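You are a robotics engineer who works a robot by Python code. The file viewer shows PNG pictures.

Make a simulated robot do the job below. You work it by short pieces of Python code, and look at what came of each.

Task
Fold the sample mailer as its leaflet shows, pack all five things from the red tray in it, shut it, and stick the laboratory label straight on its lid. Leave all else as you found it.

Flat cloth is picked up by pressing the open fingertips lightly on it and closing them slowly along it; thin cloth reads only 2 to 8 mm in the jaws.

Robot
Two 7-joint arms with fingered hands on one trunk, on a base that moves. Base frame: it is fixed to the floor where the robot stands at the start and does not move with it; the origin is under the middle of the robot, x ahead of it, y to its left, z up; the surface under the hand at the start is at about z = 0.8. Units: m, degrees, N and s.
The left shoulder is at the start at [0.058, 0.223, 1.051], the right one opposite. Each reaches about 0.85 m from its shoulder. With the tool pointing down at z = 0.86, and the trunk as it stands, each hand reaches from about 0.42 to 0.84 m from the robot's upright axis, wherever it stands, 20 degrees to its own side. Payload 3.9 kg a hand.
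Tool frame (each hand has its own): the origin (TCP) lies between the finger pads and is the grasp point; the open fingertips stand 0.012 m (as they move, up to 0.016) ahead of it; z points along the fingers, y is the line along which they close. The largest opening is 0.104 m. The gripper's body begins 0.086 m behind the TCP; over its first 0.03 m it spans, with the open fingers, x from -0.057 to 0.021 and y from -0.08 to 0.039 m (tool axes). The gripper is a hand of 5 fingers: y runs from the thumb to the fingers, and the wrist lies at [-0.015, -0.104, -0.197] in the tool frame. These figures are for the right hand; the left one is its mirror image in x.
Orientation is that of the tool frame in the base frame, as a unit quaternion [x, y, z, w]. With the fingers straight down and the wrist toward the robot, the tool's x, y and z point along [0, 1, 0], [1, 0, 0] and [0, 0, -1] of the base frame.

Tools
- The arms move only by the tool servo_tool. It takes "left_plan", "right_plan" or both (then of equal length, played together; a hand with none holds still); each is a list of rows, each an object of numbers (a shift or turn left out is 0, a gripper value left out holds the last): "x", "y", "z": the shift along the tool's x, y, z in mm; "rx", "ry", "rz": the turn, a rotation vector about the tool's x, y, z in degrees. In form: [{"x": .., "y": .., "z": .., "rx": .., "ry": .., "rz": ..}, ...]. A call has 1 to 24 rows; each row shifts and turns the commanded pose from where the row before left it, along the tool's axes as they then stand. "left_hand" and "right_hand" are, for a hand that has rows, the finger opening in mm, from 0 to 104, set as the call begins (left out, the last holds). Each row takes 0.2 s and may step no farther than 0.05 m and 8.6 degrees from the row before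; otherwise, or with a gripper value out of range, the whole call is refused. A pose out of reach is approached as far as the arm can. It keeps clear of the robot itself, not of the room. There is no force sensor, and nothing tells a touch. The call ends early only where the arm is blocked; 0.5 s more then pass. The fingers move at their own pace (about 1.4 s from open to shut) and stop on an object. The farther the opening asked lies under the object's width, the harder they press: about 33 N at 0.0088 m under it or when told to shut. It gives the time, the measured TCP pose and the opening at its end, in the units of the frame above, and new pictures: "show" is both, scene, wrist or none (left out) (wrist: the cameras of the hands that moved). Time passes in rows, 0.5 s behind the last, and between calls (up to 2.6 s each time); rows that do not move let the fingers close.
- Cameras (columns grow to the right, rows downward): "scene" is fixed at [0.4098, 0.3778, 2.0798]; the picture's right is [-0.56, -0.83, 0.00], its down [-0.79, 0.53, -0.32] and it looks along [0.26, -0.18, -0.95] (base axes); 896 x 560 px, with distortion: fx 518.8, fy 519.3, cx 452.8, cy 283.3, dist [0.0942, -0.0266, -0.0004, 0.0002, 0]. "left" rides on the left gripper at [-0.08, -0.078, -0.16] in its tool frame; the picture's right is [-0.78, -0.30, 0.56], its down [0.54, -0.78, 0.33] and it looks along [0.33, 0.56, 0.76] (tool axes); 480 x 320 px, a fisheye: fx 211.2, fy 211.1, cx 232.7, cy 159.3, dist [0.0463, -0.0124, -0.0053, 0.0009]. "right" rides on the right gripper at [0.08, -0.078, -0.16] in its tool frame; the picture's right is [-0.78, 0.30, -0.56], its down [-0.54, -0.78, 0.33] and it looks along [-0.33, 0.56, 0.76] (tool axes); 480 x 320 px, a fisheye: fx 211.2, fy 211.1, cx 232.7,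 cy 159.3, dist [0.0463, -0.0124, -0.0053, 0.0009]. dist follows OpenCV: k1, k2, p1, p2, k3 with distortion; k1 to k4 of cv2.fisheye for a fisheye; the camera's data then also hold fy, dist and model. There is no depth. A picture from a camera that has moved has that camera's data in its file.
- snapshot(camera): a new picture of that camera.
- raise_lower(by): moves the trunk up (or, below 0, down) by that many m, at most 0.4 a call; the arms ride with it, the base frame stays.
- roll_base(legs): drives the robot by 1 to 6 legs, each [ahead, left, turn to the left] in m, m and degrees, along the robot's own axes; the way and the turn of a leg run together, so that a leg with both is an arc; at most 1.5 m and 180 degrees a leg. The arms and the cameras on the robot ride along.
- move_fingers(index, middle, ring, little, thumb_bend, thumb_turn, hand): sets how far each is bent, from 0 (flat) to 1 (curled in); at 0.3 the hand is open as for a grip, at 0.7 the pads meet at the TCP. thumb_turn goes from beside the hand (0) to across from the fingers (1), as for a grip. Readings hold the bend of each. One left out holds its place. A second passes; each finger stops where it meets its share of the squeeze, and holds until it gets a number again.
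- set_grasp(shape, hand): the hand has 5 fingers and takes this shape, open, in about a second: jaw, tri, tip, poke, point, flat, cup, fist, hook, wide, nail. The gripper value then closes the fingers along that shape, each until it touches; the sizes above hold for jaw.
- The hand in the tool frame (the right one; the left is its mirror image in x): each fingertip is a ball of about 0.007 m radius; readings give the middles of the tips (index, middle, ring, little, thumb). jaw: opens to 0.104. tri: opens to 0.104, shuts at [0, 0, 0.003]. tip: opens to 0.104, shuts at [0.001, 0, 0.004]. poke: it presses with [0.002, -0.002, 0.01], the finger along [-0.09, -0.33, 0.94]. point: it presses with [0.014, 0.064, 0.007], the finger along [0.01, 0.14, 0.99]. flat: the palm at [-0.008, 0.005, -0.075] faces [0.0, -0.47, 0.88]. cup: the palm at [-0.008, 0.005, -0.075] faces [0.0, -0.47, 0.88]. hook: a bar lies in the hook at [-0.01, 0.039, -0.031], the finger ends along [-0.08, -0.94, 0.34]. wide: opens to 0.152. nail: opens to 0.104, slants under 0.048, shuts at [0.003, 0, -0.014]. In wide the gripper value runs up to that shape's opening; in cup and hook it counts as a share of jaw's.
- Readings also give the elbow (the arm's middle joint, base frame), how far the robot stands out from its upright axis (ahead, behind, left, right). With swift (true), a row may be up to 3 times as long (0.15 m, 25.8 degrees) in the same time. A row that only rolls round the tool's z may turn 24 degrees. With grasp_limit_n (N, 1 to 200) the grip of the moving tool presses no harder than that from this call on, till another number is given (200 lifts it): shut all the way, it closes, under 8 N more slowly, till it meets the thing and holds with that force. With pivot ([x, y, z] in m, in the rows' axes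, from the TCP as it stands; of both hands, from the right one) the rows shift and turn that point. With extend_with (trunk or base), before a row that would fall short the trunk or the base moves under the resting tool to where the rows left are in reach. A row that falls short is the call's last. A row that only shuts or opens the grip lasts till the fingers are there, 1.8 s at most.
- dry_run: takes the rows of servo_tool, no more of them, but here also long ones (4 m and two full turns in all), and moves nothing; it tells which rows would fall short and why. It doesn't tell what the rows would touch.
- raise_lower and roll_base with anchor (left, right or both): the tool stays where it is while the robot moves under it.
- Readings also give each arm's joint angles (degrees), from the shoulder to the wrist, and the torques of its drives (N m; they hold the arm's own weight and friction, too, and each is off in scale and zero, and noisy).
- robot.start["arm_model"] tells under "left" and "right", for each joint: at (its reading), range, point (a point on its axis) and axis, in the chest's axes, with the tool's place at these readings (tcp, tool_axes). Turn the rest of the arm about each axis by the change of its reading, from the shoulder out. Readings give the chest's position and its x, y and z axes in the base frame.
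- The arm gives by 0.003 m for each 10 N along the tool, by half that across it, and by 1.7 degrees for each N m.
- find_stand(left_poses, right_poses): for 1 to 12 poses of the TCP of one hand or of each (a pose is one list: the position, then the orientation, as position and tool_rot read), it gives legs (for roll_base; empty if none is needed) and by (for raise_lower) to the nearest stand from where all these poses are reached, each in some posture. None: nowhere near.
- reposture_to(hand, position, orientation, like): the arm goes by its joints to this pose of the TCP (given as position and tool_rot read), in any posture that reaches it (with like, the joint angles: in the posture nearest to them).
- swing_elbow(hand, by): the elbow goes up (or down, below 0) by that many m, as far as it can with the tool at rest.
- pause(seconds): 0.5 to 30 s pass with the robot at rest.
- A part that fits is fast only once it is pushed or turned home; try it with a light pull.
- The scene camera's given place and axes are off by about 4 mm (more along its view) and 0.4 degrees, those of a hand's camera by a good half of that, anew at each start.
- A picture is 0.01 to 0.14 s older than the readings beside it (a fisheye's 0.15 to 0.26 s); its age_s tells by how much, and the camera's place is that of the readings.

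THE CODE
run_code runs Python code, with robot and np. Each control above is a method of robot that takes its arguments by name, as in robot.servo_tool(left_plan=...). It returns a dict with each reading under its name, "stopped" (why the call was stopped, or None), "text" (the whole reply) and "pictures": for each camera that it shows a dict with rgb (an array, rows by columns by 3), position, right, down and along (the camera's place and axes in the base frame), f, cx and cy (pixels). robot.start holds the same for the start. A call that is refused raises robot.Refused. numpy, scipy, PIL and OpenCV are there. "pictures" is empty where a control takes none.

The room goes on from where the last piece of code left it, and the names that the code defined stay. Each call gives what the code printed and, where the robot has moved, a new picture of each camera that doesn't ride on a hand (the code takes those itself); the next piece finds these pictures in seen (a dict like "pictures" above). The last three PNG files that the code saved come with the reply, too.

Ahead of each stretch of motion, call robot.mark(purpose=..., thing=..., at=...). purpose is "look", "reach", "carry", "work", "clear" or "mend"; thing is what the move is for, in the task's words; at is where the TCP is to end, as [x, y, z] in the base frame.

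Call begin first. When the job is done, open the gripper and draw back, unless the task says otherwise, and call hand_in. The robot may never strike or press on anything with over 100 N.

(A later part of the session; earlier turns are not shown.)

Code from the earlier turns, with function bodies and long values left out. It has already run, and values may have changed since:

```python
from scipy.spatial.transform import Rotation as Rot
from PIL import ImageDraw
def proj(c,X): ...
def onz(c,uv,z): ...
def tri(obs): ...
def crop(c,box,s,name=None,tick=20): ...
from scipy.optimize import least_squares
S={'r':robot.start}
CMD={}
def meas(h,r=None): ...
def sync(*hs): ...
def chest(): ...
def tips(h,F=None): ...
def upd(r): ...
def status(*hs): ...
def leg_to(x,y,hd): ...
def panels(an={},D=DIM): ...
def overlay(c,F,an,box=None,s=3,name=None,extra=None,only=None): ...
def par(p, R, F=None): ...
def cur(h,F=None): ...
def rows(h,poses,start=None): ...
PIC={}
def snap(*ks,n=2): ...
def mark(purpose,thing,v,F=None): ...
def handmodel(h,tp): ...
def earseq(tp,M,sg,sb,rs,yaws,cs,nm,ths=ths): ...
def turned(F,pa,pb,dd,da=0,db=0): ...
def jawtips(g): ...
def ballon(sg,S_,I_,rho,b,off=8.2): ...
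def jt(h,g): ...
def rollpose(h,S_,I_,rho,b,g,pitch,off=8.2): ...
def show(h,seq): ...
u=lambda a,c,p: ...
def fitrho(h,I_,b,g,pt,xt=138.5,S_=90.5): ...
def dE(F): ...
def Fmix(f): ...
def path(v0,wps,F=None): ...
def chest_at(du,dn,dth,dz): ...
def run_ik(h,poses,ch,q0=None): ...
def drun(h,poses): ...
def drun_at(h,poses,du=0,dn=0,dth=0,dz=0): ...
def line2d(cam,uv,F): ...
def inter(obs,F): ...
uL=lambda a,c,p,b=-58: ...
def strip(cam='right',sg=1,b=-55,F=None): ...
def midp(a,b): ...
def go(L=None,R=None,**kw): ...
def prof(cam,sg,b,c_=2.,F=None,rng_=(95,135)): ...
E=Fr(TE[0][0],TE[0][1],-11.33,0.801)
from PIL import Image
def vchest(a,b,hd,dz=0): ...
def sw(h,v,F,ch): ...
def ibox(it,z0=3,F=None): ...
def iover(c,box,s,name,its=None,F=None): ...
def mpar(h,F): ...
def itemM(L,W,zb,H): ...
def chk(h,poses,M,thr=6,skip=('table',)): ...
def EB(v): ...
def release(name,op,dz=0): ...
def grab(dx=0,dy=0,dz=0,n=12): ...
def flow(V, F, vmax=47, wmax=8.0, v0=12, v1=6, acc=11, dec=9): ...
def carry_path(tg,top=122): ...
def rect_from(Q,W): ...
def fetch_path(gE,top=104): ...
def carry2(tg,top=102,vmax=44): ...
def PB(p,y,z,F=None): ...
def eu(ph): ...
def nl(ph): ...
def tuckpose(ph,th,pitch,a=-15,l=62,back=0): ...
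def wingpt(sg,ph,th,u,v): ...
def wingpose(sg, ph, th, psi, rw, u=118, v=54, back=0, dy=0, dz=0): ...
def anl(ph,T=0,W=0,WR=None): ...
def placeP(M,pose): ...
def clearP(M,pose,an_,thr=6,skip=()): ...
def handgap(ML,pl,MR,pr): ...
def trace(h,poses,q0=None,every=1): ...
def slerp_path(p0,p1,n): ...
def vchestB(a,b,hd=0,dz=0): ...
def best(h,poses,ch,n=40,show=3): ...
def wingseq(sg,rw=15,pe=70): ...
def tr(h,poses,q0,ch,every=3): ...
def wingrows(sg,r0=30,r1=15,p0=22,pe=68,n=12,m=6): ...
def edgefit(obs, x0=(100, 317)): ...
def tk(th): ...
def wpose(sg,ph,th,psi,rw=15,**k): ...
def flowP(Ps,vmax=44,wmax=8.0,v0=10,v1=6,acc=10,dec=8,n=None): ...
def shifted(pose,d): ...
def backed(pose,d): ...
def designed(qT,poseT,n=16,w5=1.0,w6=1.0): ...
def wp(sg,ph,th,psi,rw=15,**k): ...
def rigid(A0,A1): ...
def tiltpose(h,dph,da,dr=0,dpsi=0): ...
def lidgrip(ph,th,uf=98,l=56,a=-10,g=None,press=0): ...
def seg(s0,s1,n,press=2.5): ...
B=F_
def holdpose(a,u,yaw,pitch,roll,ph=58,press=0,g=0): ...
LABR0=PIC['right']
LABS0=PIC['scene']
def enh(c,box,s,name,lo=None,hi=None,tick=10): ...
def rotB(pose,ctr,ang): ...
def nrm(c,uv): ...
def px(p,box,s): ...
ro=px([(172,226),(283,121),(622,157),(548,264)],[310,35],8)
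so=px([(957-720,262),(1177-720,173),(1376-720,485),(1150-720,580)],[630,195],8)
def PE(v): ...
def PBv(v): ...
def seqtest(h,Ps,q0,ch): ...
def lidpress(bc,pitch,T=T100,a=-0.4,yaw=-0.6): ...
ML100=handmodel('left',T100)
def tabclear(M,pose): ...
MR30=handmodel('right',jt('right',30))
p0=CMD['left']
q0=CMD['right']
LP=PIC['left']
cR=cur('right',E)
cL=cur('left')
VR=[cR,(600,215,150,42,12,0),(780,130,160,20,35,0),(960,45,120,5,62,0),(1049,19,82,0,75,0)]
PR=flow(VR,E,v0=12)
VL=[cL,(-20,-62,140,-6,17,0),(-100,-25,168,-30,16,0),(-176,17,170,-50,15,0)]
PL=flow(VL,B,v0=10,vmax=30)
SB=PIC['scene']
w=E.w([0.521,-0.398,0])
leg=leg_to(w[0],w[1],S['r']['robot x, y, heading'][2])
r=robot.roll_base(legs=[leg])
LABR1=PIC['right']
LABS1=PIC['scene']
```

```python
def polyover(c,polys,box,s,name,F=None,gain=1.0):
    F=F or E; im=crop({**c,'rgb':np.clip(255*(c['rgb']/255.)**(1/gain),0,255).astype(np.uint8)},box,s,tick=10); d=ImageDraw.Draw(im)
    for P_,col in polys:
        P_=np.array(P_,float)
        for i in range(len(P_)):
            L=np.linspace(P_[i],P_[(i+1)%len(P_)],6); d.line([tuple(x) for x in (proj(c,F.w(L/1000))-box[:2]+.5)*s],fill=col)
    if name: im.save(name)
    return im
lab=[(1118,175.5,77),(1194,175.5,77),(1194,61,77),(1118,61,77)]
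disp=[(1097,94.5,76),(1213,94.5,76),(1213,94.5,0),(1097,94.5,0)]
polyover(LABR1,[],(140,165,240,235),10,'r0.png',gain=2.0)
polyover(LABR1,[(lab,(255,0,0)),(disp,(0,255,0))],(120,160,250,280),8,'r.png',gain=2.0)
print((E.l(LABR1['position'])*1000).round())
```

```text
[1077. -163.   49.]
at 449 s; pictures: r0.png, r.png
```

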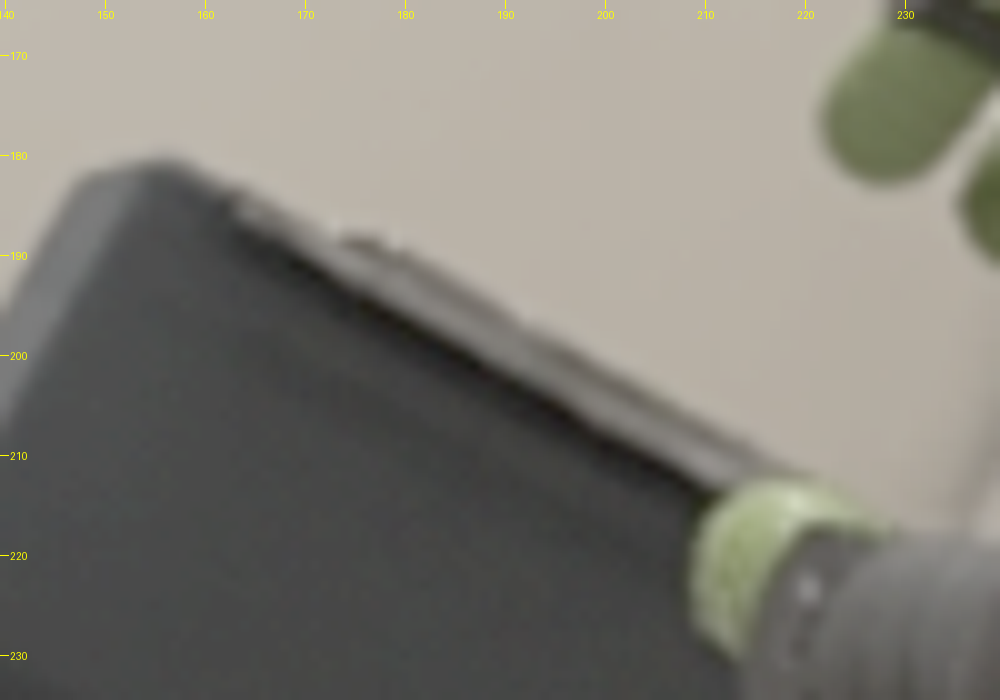

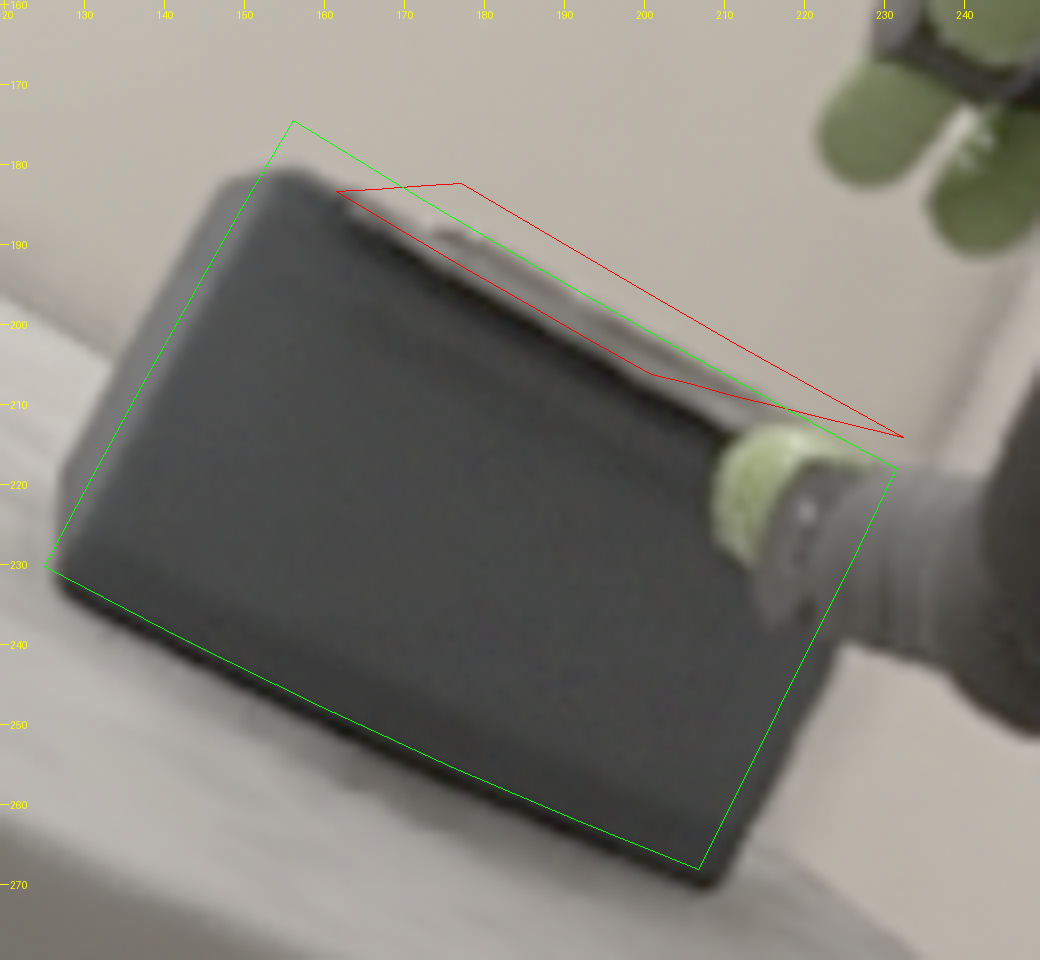

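```python
X,r=tri([(LABR1,(177.3,188.2)),(LABS0,so[3])]); print((E.l(X)*1000).round(1),r)
X,r=tri([(LABR1,(177.3,188.2)),(LABR0,ro[3])]); print((E.l(X)*1000).round(1),r)
p,R=meas('right'); T=p+np.array(S['r']['right_fingertips'])@R.T; print(proj(LABR1,T).round(1)); print((E.l(T)*1000).round(1))
print(proj(LABS1,T).round(1))
im=crop(LABS1,(670,235,770,320),10,tick=10); d=ImageDraw.Draw(im)
for x,y in (proj(LABS1,T)-[670,235]+.5)*10: d.ellipse([x-4,y-4,x+4,y+4],outline=(255,0,0))
im.save('s.png')
im=crop(LABR1,(190,150,290,250),8,tick=10); d=ImageDraw.Draw(im)
for x,y in (proj(LABR1,T)-[190,150]+.5)*8: d.ellipse([x-62,y-62,x+62,y+62],outline=(255,0,0))
im.save('r.png')
for z in (70,72,74): print(z,(E.l(onz(LABS0,so,E.o[2]+z/1000))*1000).round(1).tolist())
```

```text
[1120.9   61.7   71.5] [array([-0.4, -0. ]), array([ 0.2, -0.1])]
[1122.2   62.6   73. ] [array([ 1. , -0.6]), array([-0.2,  0.6])]
[[227.4 176.6]
 [240.8 184.7]
 [255.8 190.6]
 [275.1 194.3]
 [218.2 222. ]]
[[1150.4   20.9  101.4]
 [1167.2   20.9  101.9]
 [1183.7   17.2  104. ]
 [1200.3    6.7  108.7]
 [1156.9    8.    58.1]]
[[709.2 272.8]
 [715.6 270.1]
 [723.1 268.6]
 [732.9 269.1]
 [706.  282.4]]
70 [[1121.8, 177.9, 70.0], [1199.2, 177.7, 70.0], [1199.1, 62.5, 70.0], [1121.2, 62.1, 70.0]]
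72 [[1120.7, 177.4, 72.0], [1197.9, 177.2, 72.0], [1197.8, 62.2, 72.0], [1120.1, 61.7, 72.0]]
74 [[1119.5, 176.9, 74.0], [1196.6, 176.7, 74.0], [1196.6, 61.9, 74.0], [1118.9, 61.4, 74.0]]
at 449 s; pictures: s.png, r.png
```

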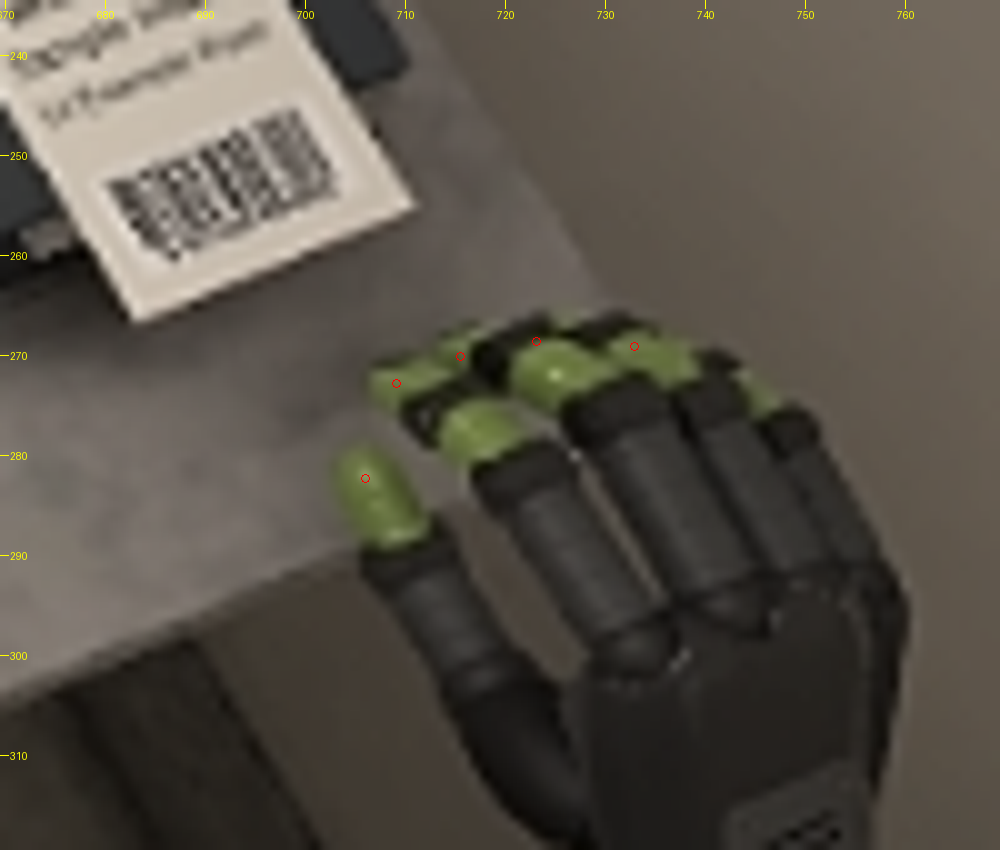

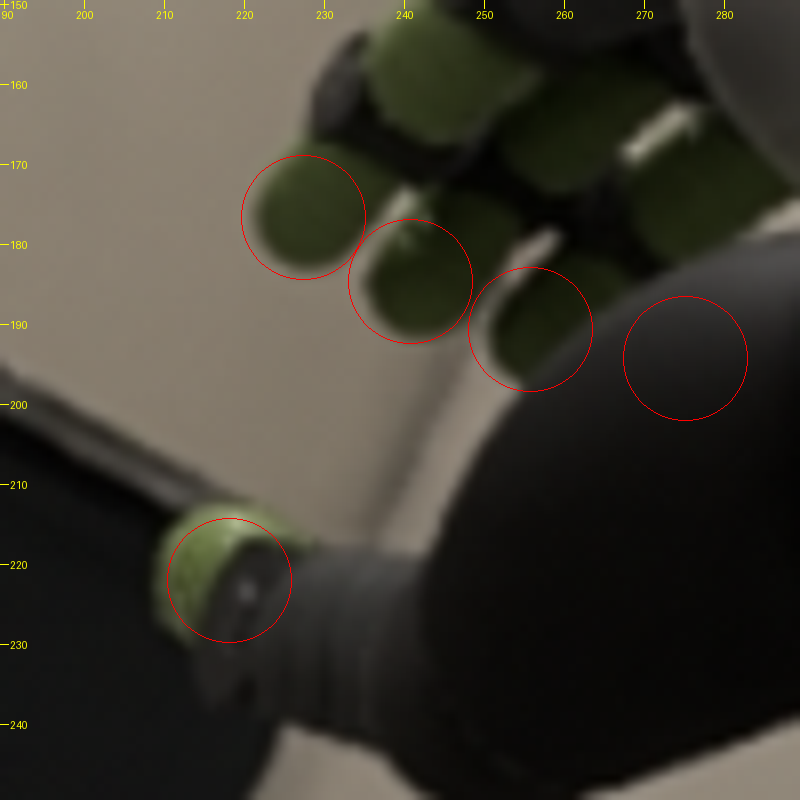

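```python
print((E.l(onz(LABS1,[(673.8,260.3),(671.3,257)],E.o[2]+0.071))*1000).round(1))
gp=(1158,72,75.5,0,75,0)
PR=flow([cur('right',E),(1157.6,45,76.5,0,75,0),gp],E,vmax=25,v1=5,dec=6)
print(len(PR),[tabclear(MR30,p) for p in PR])
mark('reach','laboratory label',gp,E)
go(R=PR); print(mpar('right',E).round(1)); snap('right'); LABR2=PIC['right']
lab=[(1120.5,177.4,72),(1197.7,177.2,72),(1197.7,62.2,72),(1120.5,61.8,72)]
polyover(LABR2,[],(130,130,300,270),6,'r.png',gain=1.6)
print(tips('right',E).round(1))
```

```text
[[1109.    86.    71. ]
 [1107.9   96.    71. ]]
5 [45, 43, 42, 41, 41]
NOTE ["right joints allow a turn about the tool's z of: [60.0, -40.0]"]
t 451.0 base [0.1213, 0.3397, -18.0] chest [0.1077, 0.3445, 1.1581]
right tcp [702.1  -7.9  75.5] err [-1.3  1.2 -0. ] rot [ 0.1 -0.   0. ] open 0.0295 jaw 
   q [20.1, 54.6, -27.4, 45.3, 32.8, 58.4, 34.1] tau [9.79, 13.6, 6.12, 2.32, 0.59, 0.72, 0.13] elb [ 611. -454.  172.]
[1156.9   73.4   75.5   -0.    74.9   -0. ]
[[1150.5   83.4   95.3]
 [1167.3   83.4   95.8]
 [1183.8   79.6   97.9]
 [1200.4   69.2  102.6]
 [1157.1   70.4   52. ]]
at 451 s; pictures: scene, r.png
```

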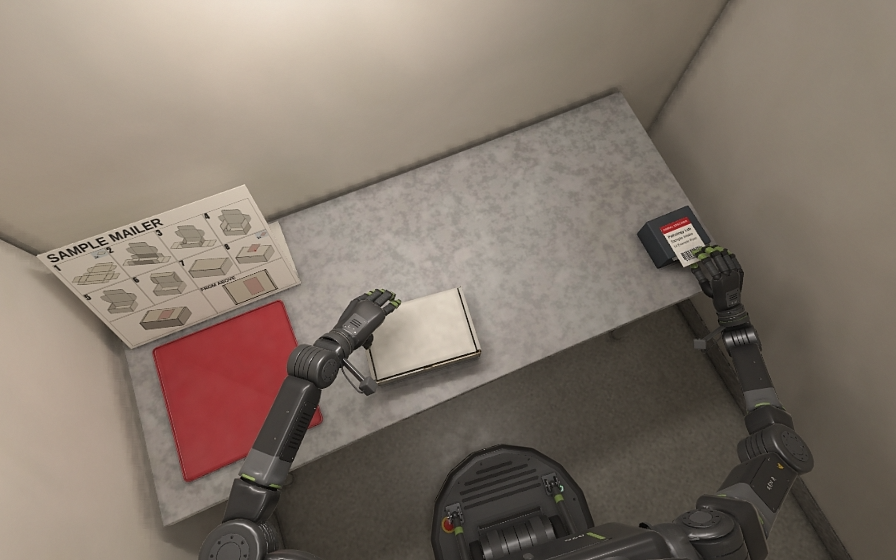

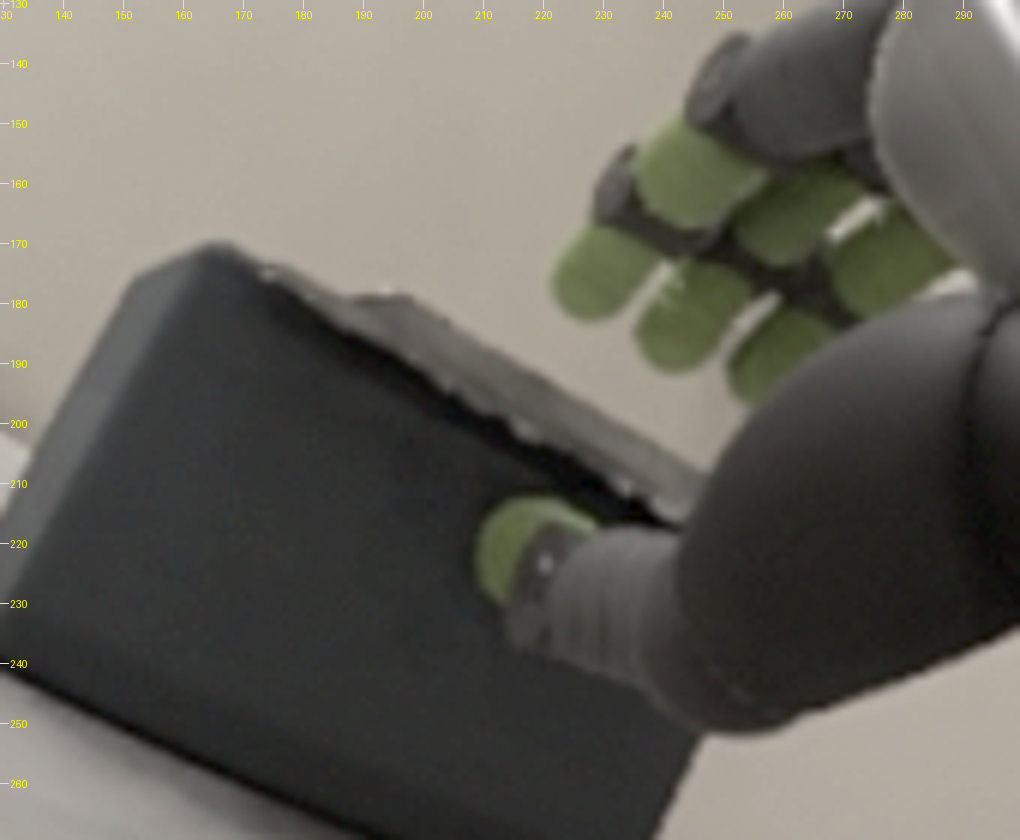

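```python
mark('reach','laboratory label (pinch)',gp,E)
go(R=[CMD['right']],rh=0,grasp_limit_n=15); print(mpar('right',E).round(1)); print(tips('right',E).round(1))
snap('right','scene',n=3); LABR3=PIC['right']
polyover(LABR3,[],(130,130,300,270),6,'r.png',gain=1.6); crop(PIC['scene'],(630,195,750,300),8,'s.png',tick=10)
```

```text
NOTE ["right joints allow a turn about the tool's z of: [60.0, -40.0]"]
t 452.7 base [0.1213, 0.3397, -18.0] chest [0.1079, 0.3445, 1.1581]
right tcp [702.1  -7.7  75.5] err [-1.2  1.4 -0. ] rot [-0.  0. -0.] open 0.0001 jaw 
   q [20.0, 54.7, -27.4, 45.3, 32.8, 58.4, 34.0] tau [9.66, 12.9, 5.93, 2.14, 0.52, 0.67, 0.12] elb [ 611. -454.  172.]
[1156.9   73.6   75.5    0.    75.    -0. ]
[[1150.6   78.7   82. ]
 [1167.4   79.1   80.8]
 [1185.3   74.1   79.9]
 [1199.9   63.3   82.5]
 [1156.8   75.    68.2]]
at 453 s; pictures: scene, r.png, s.png
```

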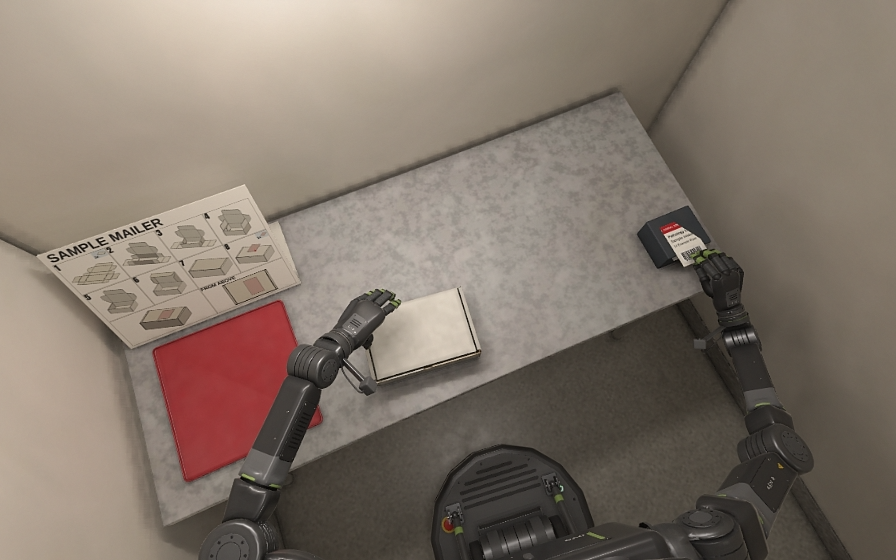

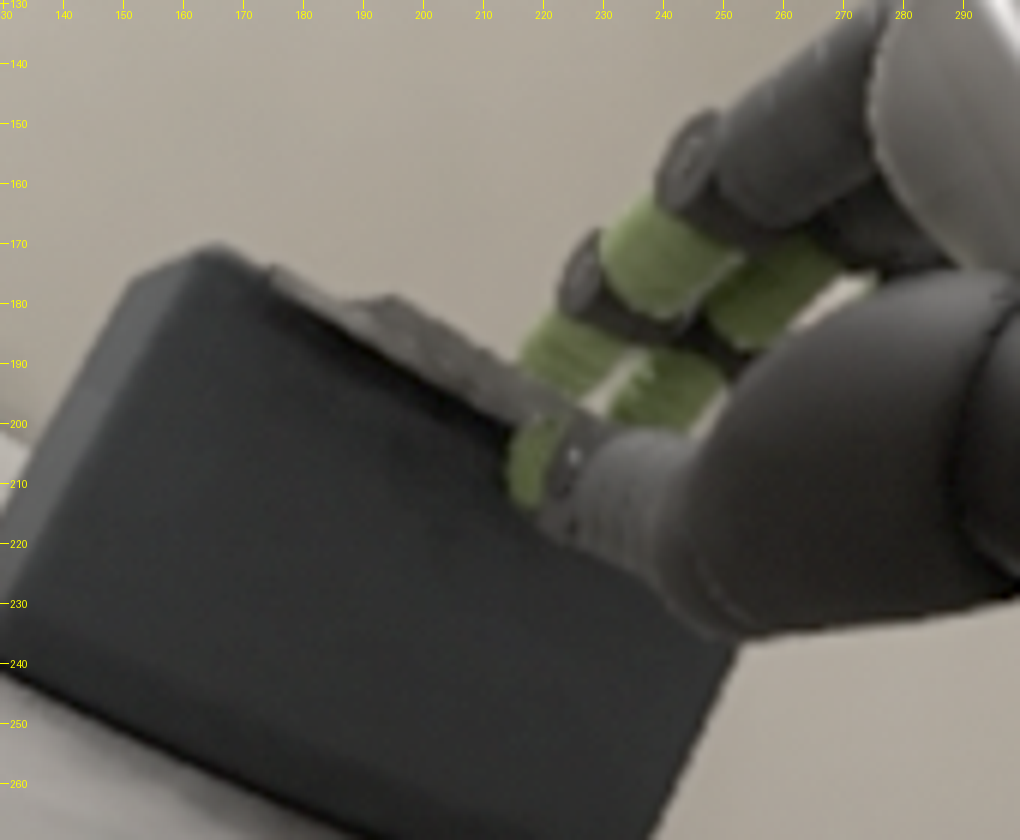

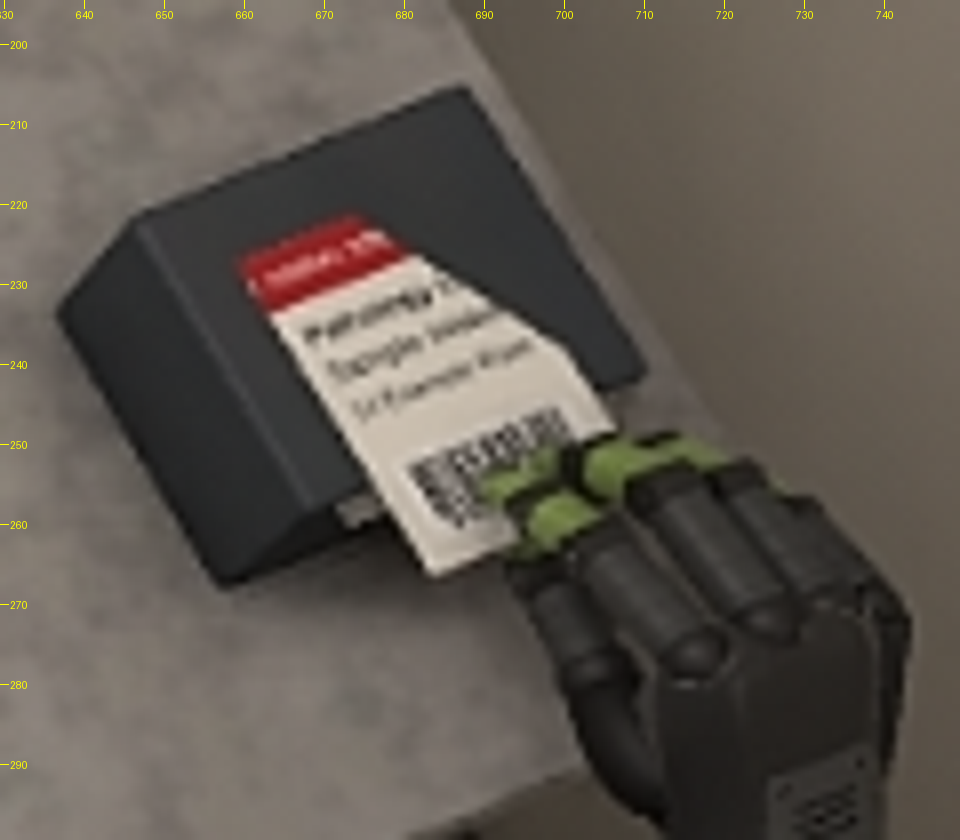

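```python
V=[cur('right',E),(1158,73,88,0,75,0),(1158,77,105,0,72,0),(1158,84,125,0,66,0)]
PR=flow(V,E,vmax=12,v0=5,v1=6,acc=3)
mark('carry','laboratory label (peel it off the dispenser)',V[-1],E)
go(R=PR); print(mpar('right',E).round(1)); print(tips('right',E).round(1))
snap('right','scene',n=3); LABR4=PIC['right']; LABS4=PIC['scene']
polyover(LABR4,[],(110,130,300,300),5,'r.png',gain=1.4); crop(PIC['scene'],(630,185,760,300),8,'s.png',tick=10)
```

```text
NOTE ["right joints allow a turn about the tool's z of: [40.0, -250.0]"]
t 454.4 base [0.1213, 0.3397, -18.0] chest [0.1076, 0.3445, 1.1581]
right tcp [701.4   3.7 125.3] err [-0.6  0.8  0.3] rot [ 0.1 -0.   0.2] open 0.0001 jaw 
   q [15.1, 65.9, -24.8, 63.0, 36.9, 40.1, 34.7] tau [9.39, 14.74, 8.13, 1.89, 0.48, 0.86, 0.11] elb [ 640. -481.  221.]
[1157.5   84.9  125.3   -0.1   65.9    0.1]
[[1150.6   92.5  130.2]
 [1168.1   90.5  128.5]
 [1184.7   86.   127.8]
 [1200.5   75.8  133.8]
 [1156.3   86.5  120.5]]
at 454 s; pictures: scene, r.png, s.png
```

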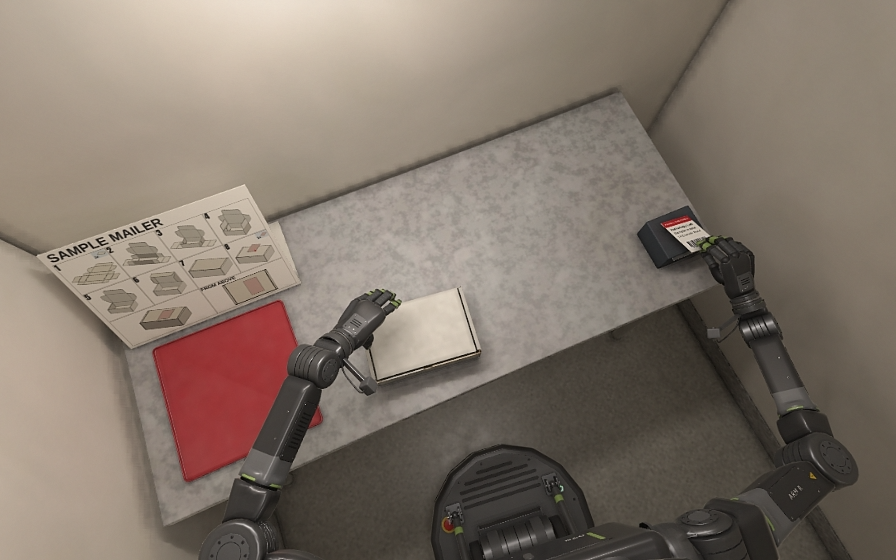

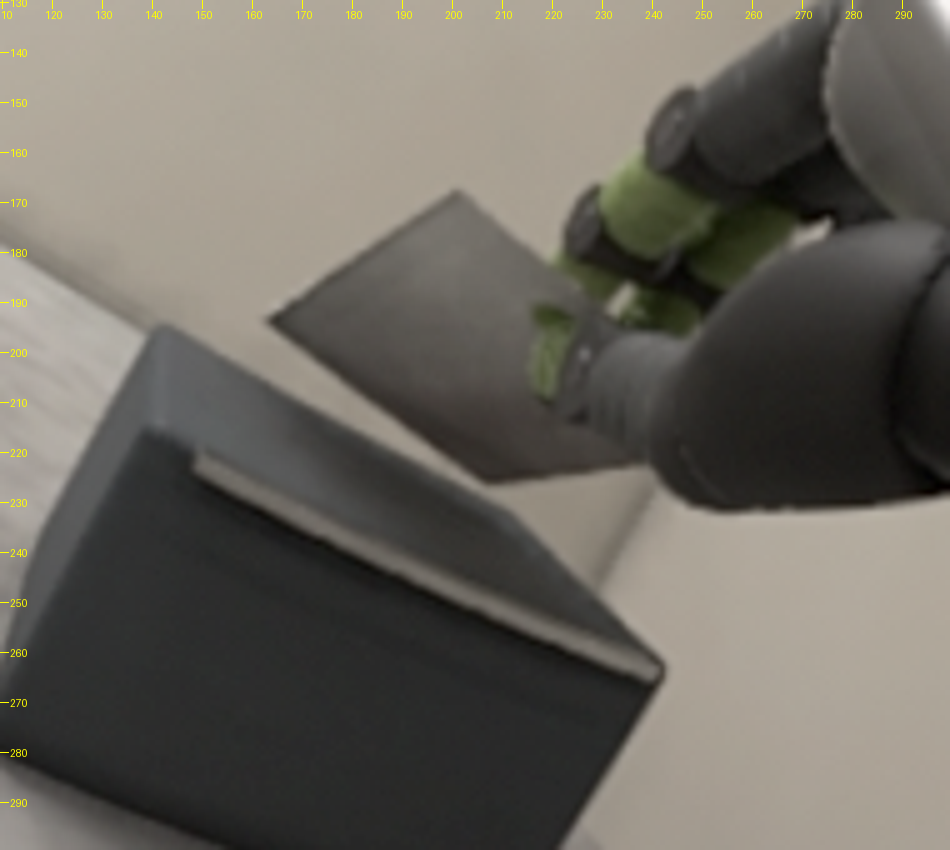

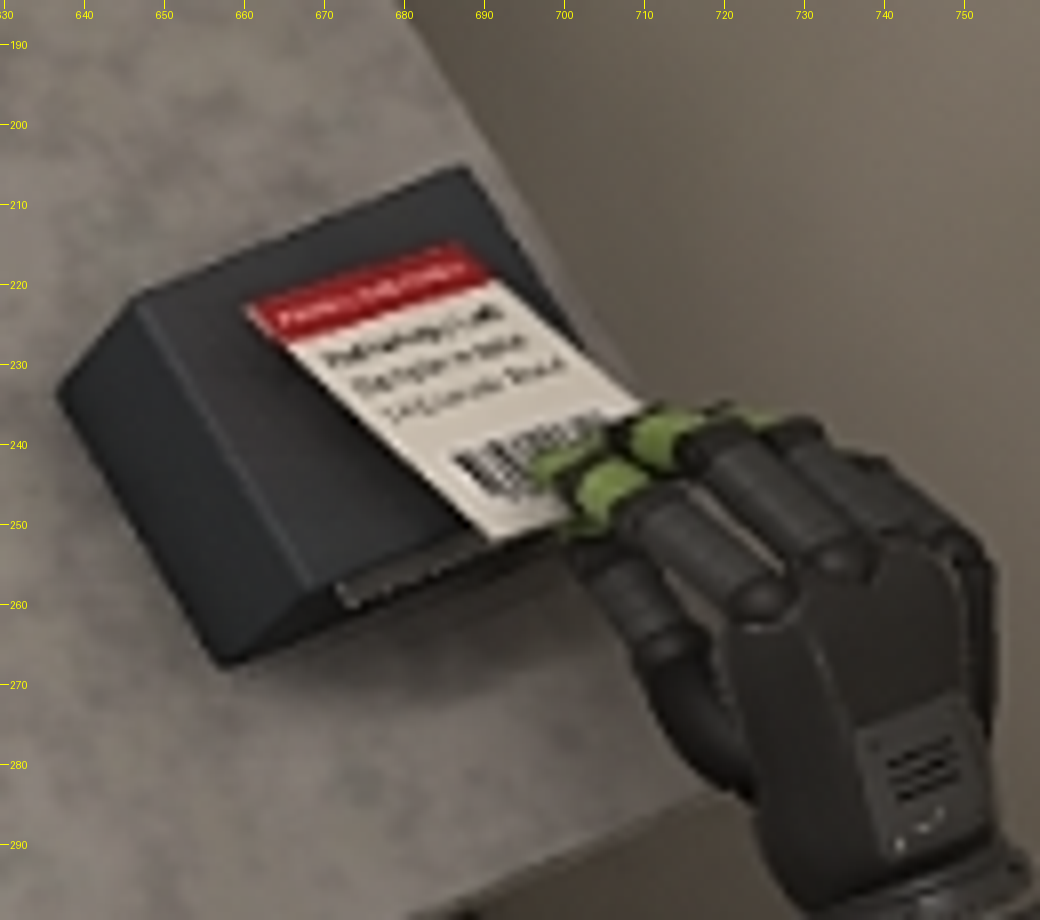

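```python
LW,LL=38.3,57.5
LV=np.array([[-LW,LL,0],[LW,LL,0],[LW,-LL,0],[-LW,-LL,0]],float)  # FL,FR,NR,NL
def labfit(obs,F,x0):
    def pts(x): return F.w((x[:3]+LV@Rot.from_euler('ZXY',x[3:],degrees=True).as_matrix().T)/1000)
    def rs(x):
        P_=pts(x); return np.concatenate([proj(c,P_[i])-uv for c,i,uv in obs])
    so_=least_squares(rs,x0); print('label',so_.x.round(1),'res',so_.fun.round(1)); print((F.l(pts(so_.x))*1000).round(1))
    return F.w(so_.x[:3]/1000),F.R@Rot.from_euler('ZXY',so_.x[3:],degrees=True).as_matrix()
obs=[(LABR4,3,px((458,188),[110,130],5)),(LABR4,0,px((266,320),[110,130],5)),(LABR4,1,px((490,485),[110,130],5)),
     (LABS4,0,px((245,301),[630,185],8)),(LABS4,1,px((456,240),[630,185],8)),(LABS4,3,px((488,541),[630,185],8))]
for i in (0,1,3): 
    X,r=tri([(c,uv) for c,j,uv in obs if j==i]); print(i,(E.l(X)*1000).round(1),r)
Lp,LR=labfit(obs,E,[1158,130,105,0,-20,0])
p,R=meas('right'); Lin=(R.T@(Lp-p),R.T@LR); print((Lin[0]*1000).round(1),Lin[1].round(3))
Tt=(p+np.array(S['r']['right_fingertips'])@R.T-Lp)@LR*1000; print('tips in label frame',Tt.round(1))
```

```text
0 [1119.8  184.3   88.9] [array([0.3, 0. ]), array([-0.1,  0.1])]
1 [1195.4  179.4   79.2] [array([-0., -0.]), array([ 0., -0.])]
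3 [1118.9   77.4  135.1] [array([-0.7, -0. ]), array([ 0.3, -0.1])]
label [1157.3  128.6  107.3    0.   -23.7    8. ] res [-0.2  0.1  0.2 -0.1  0.  -0.  -0.1  0.4  0.   0.1  0.4 -0.5]
[[1119.4  183.4   89. ]
 [1195.3  179.1   79.3]
 [1195.3   73.9  125.6]
 [1119.4   78.1  135.3]]
[ 0.2  1.5 47.3] [[-0.991  0.    -0.136]
 [-0.136  0.007  0.991]
 [ 0.001  1.    -0.007]]
tips in label frame [[ -7.5 -42.3   5.5]
 [ 10.1 -43.5   5.5]
 [ 26.9 -47.3   5.4]
 [ 42.4 -59.1   8.9]
 [ -0.3 -43.9  -4.9]]
at 454 s; pictures: none, as the robot has not moved
```

```python
def labpose(a,bfar,cfar,tilt,yaw=0,roll=0):
    R_=Rot.from_euler('ZXY',[yaw,-tilt,roll],degrees=True).as_matrix()
    c_=np.array([a,bfar,cfar])-R_@[0,LL,0]; Rh=B.R@R_@Lin[1].T
    return B.w(c_/1000)-Rh@Lin[0],Rh
def labcorners(pose,F=None): return (F or B).l(pose[0]+(Lin[0]+LV/1000@Lin[1].T)@pose[1].T)*1000
hov=labpose(18,57.5,97,17); dn=labpose(18,57.5,83.5,17)
print(par(*hov).round(1),par(*dn).round(1)); MRc=handmodel('right',np.array(S['r']['right_fingertips'])*1000)
print(clearP(MRc,dn,anl(91,90,90),15,skip=('T','WL','WR')),tabclear(MRc,dn),handgap(ML100,CMD['left'],MRc,hov))
c0=CMD['right']
Ps=[c0,(c0[0]+E.R@[-0.012,-0.003,0.026],slerp_path([c0,hov],1)[0][1] if False else c0[1]),labpose(520,75,135,19,4,3),labpose(260,60,128,17,1,0),labpose(70,57.5,108,17),hov]
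PR=flowP(Ps,v0=10,v1=5,dec=7); print(len(PR))
ch=chest(); qR=np.array(S['r']['right_joint angles']); tr('right',PR,qR,ch,3)
for p in PR[:6]+PR[-8:]: C=labcorners(p); print(par(*p).round(),C[:2].round().tolist(),handgap(ML100,CMD['left'],MRc,p),tabclear(MRc,p))
drun('right',PR+[dn])
```

```text
[ 18.3 -43.  126.6   2.3  72.4  -7.5] [ 18.3 -43.  113.1   2.3  72.4  -7.5]
[('th', 'F', 10)] 74 91
21
  0 0 [ 14.  67. -24.  65.  38.  39.  34.] dq 2 m 63 elb [ 644. -485.  225.]
  3 0 [-3. 66. -7. 87. 52. 29. 13.] dq 11 m 57 elb [ 644. -525.  219.]
  6 0 [ -6.  43.   3. 107.  54.  12. -16.] dq 9 m 37 elb [ 569. -546.  116.]
  9 0 [ -3.  14.   1. 118.  43.  -2. -35.] dq 9 m 26 elb [ 424. -543.   37.]
  12 0 [ -4.  -8.  -9. 116.  30.  -1. -47.] dq 6 m 15 elb [ 298. -548.   31.]
  15 0 [ -5. -22. -20. 104.  25.  10. -60.] dq 6 m 1 elb [ 216. -551.   55.]
  18 0 [  0. -22. -31.  92.  46.  24. -81.] dq 4 m 1 elb [ 213. -523.   55.]
  20 0 [  2. -22. -34.  88.  49.  28. -82.] dq 1 m 1 elb [ 213. -513.   56.]
  min margin 1
[699.   2. 134.   6.  66.   0.] [[650.0, 95.0, 98.0], [726.0, 100.0, 89.0]] 678 121
[691.  -1. 151.   6.  66.   0.] [[642.0, 92.0, 115.0], [717.0, 97.0, 105.0]] 670 138
[663.  -8. 158.   6.  67.  -1.] [[615.0, 86.0, 123.0], [691.0, 91.0, 114.0]] 647 145
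[626. -13. 164.   6.  68.  -2.] [[578.0, 82.0, 129.0], [654.0, 86.0, 122.0]] 614 147
[583. -18. 167.   6.  69.  -3.] [[536.0, 78.0, 134.0], [612.0, 82.0, 128.0]] 578 147
[540. -23. 168.   6.  70.  -4.] [[494.0, 74.0, 137.0], [571.0, 78.0, 133.0]] 541 145
[196. -42. 153.   3.  72.  -8.] [[156.0, 58.0, 123.0], [233.0, 59.0, 123.0]] 213 118
[153. -43. 148.   3.  72.  -8.] [[114.0, 58.0, 119.0], [190.0, 58.0, 119.0]] 176 112
[114. -43. 144.   2.  72.  -8.] [[75.0, 58.0, 114.0], [151.0, 58.0, 114.0]] 144 106
[ 81. -43. 139.   2.  72.  -7.] [[42.0, 58.0, 110.0], [119.0, 58.0, 110.0]] 120 100
[ 55. -43. 135.   2.  72.  -7.] [[17.0, 57.0, 105.0], [93.0, 57.0, 105.0]] 105 95
[ 36. -43. 131.   2.  72.  -7.] [[-2.0, 57.0, 101.0], [74.0, 57.0, 101.0]] 97 91
[ 24. -43. 128.   2.  72.  -7.] [[-15.0, 57.0, 98.0], [62.0, 57.0, 98.0]] 93 88
[ 18. -43. 127.   2.  72.  -7.] [[-20.0, 57.0, 97.0], [56.0, 57.0, 97.0]] 91 86
['every row is in reach']
at 454 s; pictures: scene
```

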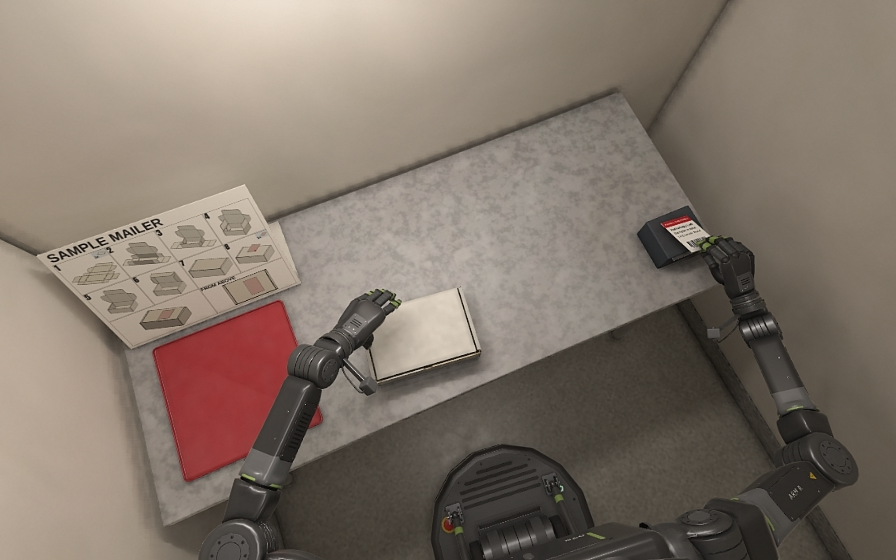

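```python
ex=[dn,shifted(dn,(0,-25,0)),shifted(dn,(0,-50,5)),shifted(dn,(40,-80,20))]
t=robot.dry_run(right_plan=rows('right',PR[1::2]+[PR[-1]]+ex))['text']; print(t[:400])
assert 'every row is in reach' in t
mark('carry','laboratory label',par(*hov),B)
go(R=PR); print(tips('right').round(1))
snap('right','scene','left',n=4)
def lover(c,box,s,name,pose=None,gain=1.0):
    return polyover(c,[(labcorners(pose or meas('right')),(0,255,0)),(panels(anl(91,90,90))['lid']+[0,0,1.5],(255,0,0))],box,s,name,F=B,gain=gain)
lover(PIC['scene'],(345,270,505,400),6,'s.png'); lover(PIC['left'],(200,80,440,320),4,'l.png'); lover(PIC['right'],(80,120,320,300),4,'r.png',gain=1.3)
```

```text
every row is in reach
right fingertips at the last pose, as now bent (base frame): [[0.556, 0.276, 0.938], [0.551, 0.259, 0.939], [0.543, 0.245, 0.94], [0.528, 0.233, 0.947], [0.55, 0.271, 0.929]]
NOTE ["right joints allow a turn about the tool's z of: [30.0, -70.0]"]
t 460.6 base [0.1213, 0.3397, -18.0] chest [0.108, 0.3449, 1.1596]
right tcp [ 18.5 -42.9 124.7] err [ 0.2  0.2 -1.9] rot [ 0.2  0.1 -0.1] open 0.0001 jaw 
   q [31.1, 0.7, -70.8, 88.4, 99.0, 65.7, -96.9] tau [11.44, -5.15, 4.29, 5.71, -0.98, -0.1, 0.14] elb [ 330. -366.   70.]
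[[ 11.6 -37.4 129.2]
 [ 28.3 -37.2 129.8]
 [ 45.6 -41.3 130.1]
 [ 60.5 -51.1 137.8]
 [ 17.8 -40.8 120. ]]
at 461 s; pictures: scene, s.png, l.png, r.png
```

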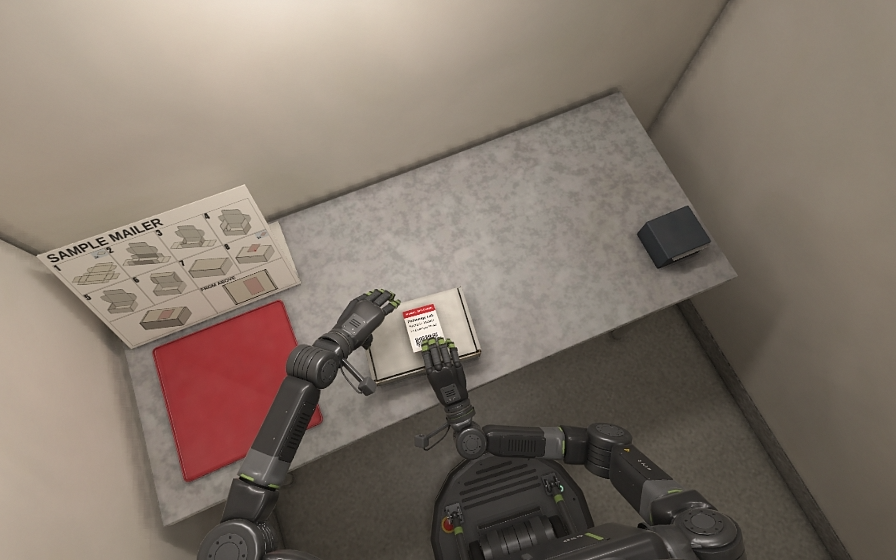

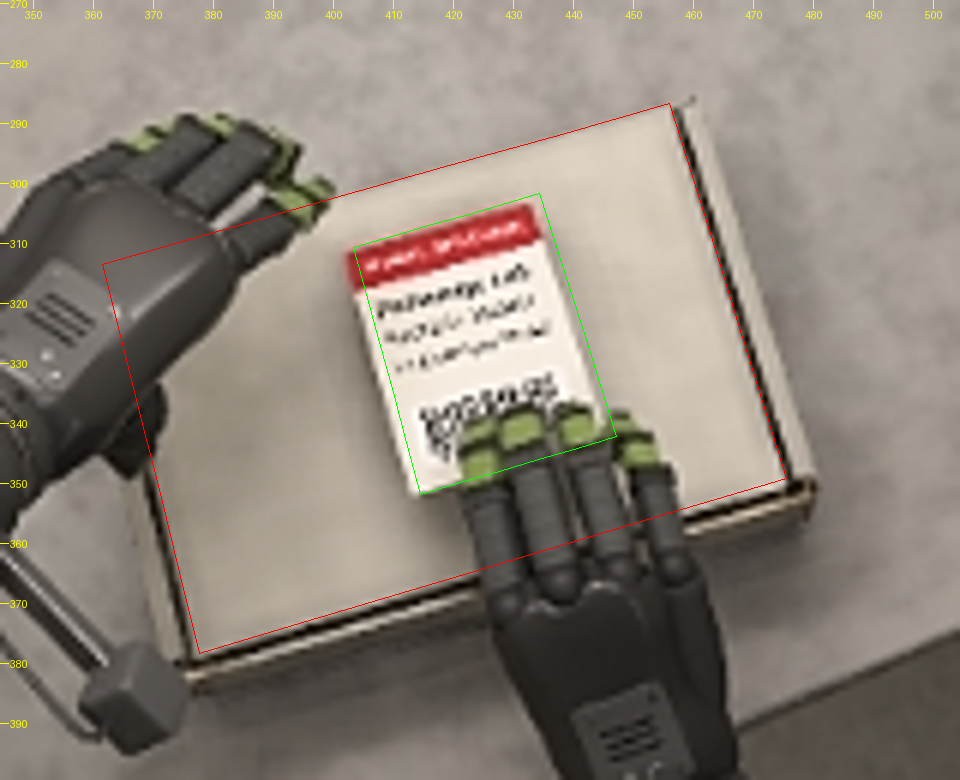

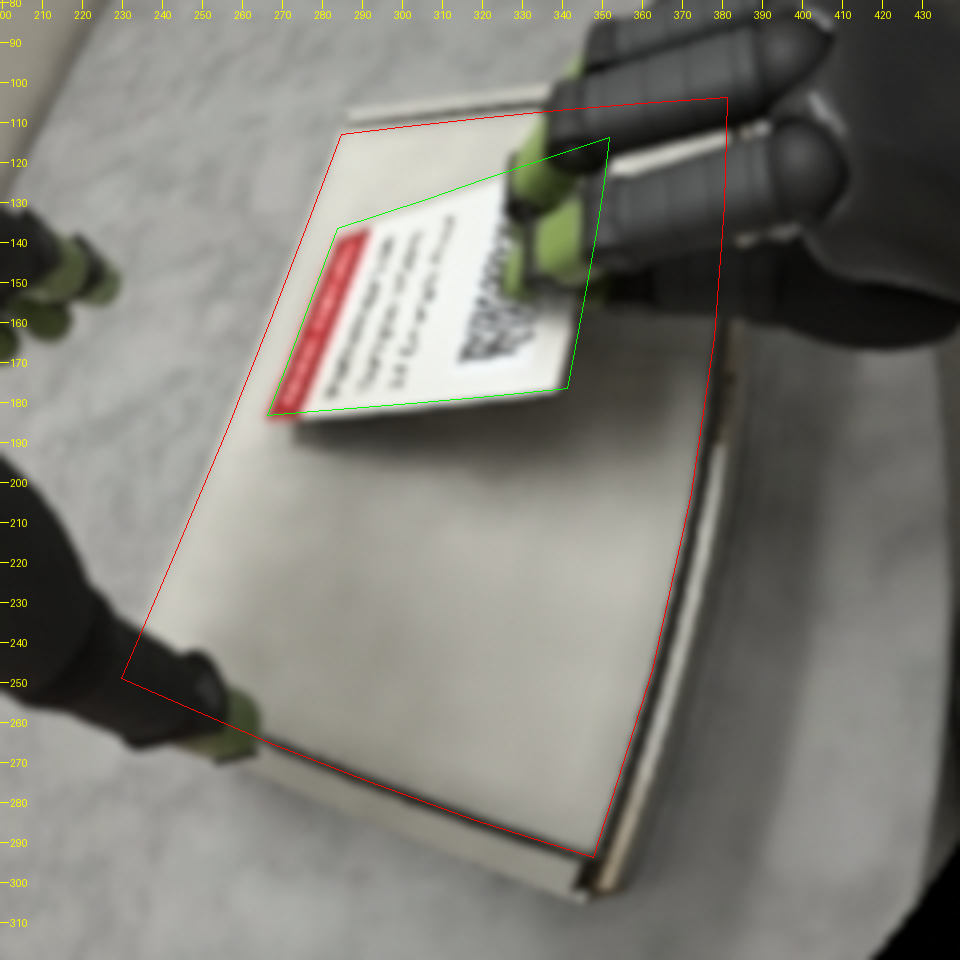

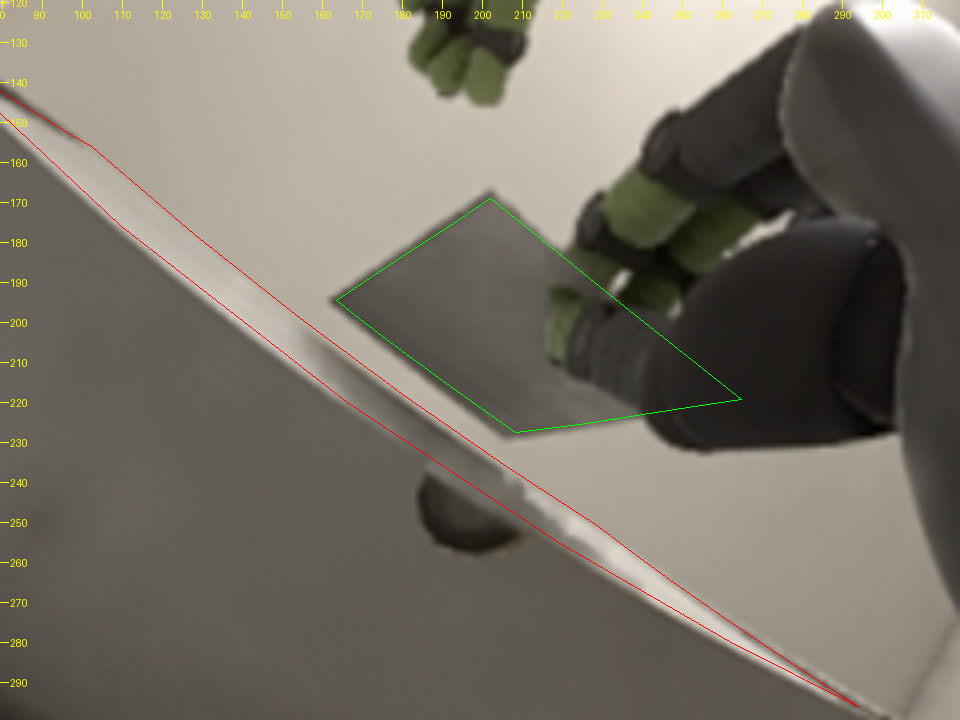

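```python
from scipy.ndimage import map_coordinates
def rect(c,z,ar=(-150,150),br=(-105,105),res=0.5,F=None,zf=None):
    F=F or B; aa=np.arange(*ar,res); bb=np.arange(br[1],br[0],-res); A_,B_=np.meshgrid(aa,bb)
    Z_=np.full(A_.shape,z,float) if zf is None else zf(A_,B_)
    uv=proj(c,F.w(np.c_[A_.ravel(),B_.ravel(),Z_.ravel()]/1000))
    im=np.stack([map_coordinates(c['rgb'][...,k].astype(float),[uv[:,1],uv[:,0]],order=3,mode='nearest') for k in range(3)],-1).reshape(*A_.shape,3)
    return aa,bb,np.clip(im,0,255)
def darkline(aa,bb,g,vertical,pos,rng_,w=5):
    P_=[]
    for t in np.arange(*rng_,4):
        if vertical: i=np.abs(bb-t)<2; m=np.abs(aa-pos)<w; pr=g[i][:,m].mean(0); x=aa[m]
        else: i=np.abs(aa-t)<2; m=np.abs(bb-pos)<w; pr=g[m][:,i].mean(1); x=bb[m]
        wt=np.clip((pr.min()+0.6*(min(pr[0],pr[-1])-pr.min()))-pr,0,None); 
        if wt.sum()>0: P_.append((t,(wt*x).sum()/wt.sum()))
    P_=np.array(P_); k,m=np.polyfit(P_[:,0],P_[:,1],1); return round(m,1),round(np.degrees(np.arctan(k))*(-1 if vertical else 1),2)
aa,bb,im=rect(SB,83); g=im.mean(2)
print('left gap',darkline(aa,bb,g,True,-120.5,(-70,72)),'right gap',darkline(aa,bb,g,True,120.5,(-70,72)),'front gap',darkline(aa,bb,g,False,-82,(-105,106)))
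obs=[(PIC['scene'],0,px((344,253),[345,270],6)),(PIC['scene'],1,px((532,203),[345,270],6)),(PIC['scene'],3,px((411,496),[345,270],6)),
 (PIC['left'],0,px((265,419),[200,80],4)),(PIC['left'],1,px((339,238),[200,80],4)),(PIC['left'],3,px((559,392),[200,80],4)),
 (PIC['right'],3,px((490,190),[80,120],4)),(PIC['right'],0,px((329,298),[80,120],4)),(PIC['right'],1,px((505,439),[80,120],4))]
Lp,LR=labfit(obs,B,[18,2,112,0,-17,0])
print(labcorners(meas('right')).round(1))
n_=B.R.T@LR[:,2]; c_=B.l(Lp)*1000
aa2,bb2,im2=rect(PIC['scene'],0,zf=lambda A_,B_:c_[2]-(n_[0]*(A_-c_[0])+n_[1]*(B_-c_[1]))/n_[2])
o=Image.fromarray(np.hstack([im,im2]).astype(np.uint8)); d=ImageDraw.Draw(o)
for x in (-20.3,56.3): d.line([(600+(x+150)*2,0),(600+(x+150)*2,420)],fill=(0,255,0))
for y in (57.5,): d.line([(600,(105-y)*2),(1200,(105-y)*2)],fill=(0,255,0))
o.save('o.png')
```

```text
left gap (np.float64(-120.9), np.float64(-0.23)) right gap (np.float64(119.3), np.float64(-0.34)) front gap (np.float64(-82.1), np.float64(-0.34))
label [ 16.2   2.9 110.7   0.4 -18.2   2.5] res [ 0.7 -0.8  0.5 -0.7  0.8 -0.5  0.1  0.6  0.4  0.5  0.4 -0.2 -0.4 -0.4  0.2 -0.1  0.  -0.3]
[[-22.5  57.8  94.3]
 [ 54.   57.3  91.1]
 [ 54.9 -51.9 127. ]
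 [-21.7 -51.5 130.2]]
[[-20.2  57.5  94.7]
 [ 56.4  57.6  94.8]
 [ 56.5 -52.3 128.8]
 [-20.1 -52.3 128.7]]
at 461 s; pictures: o.png
```

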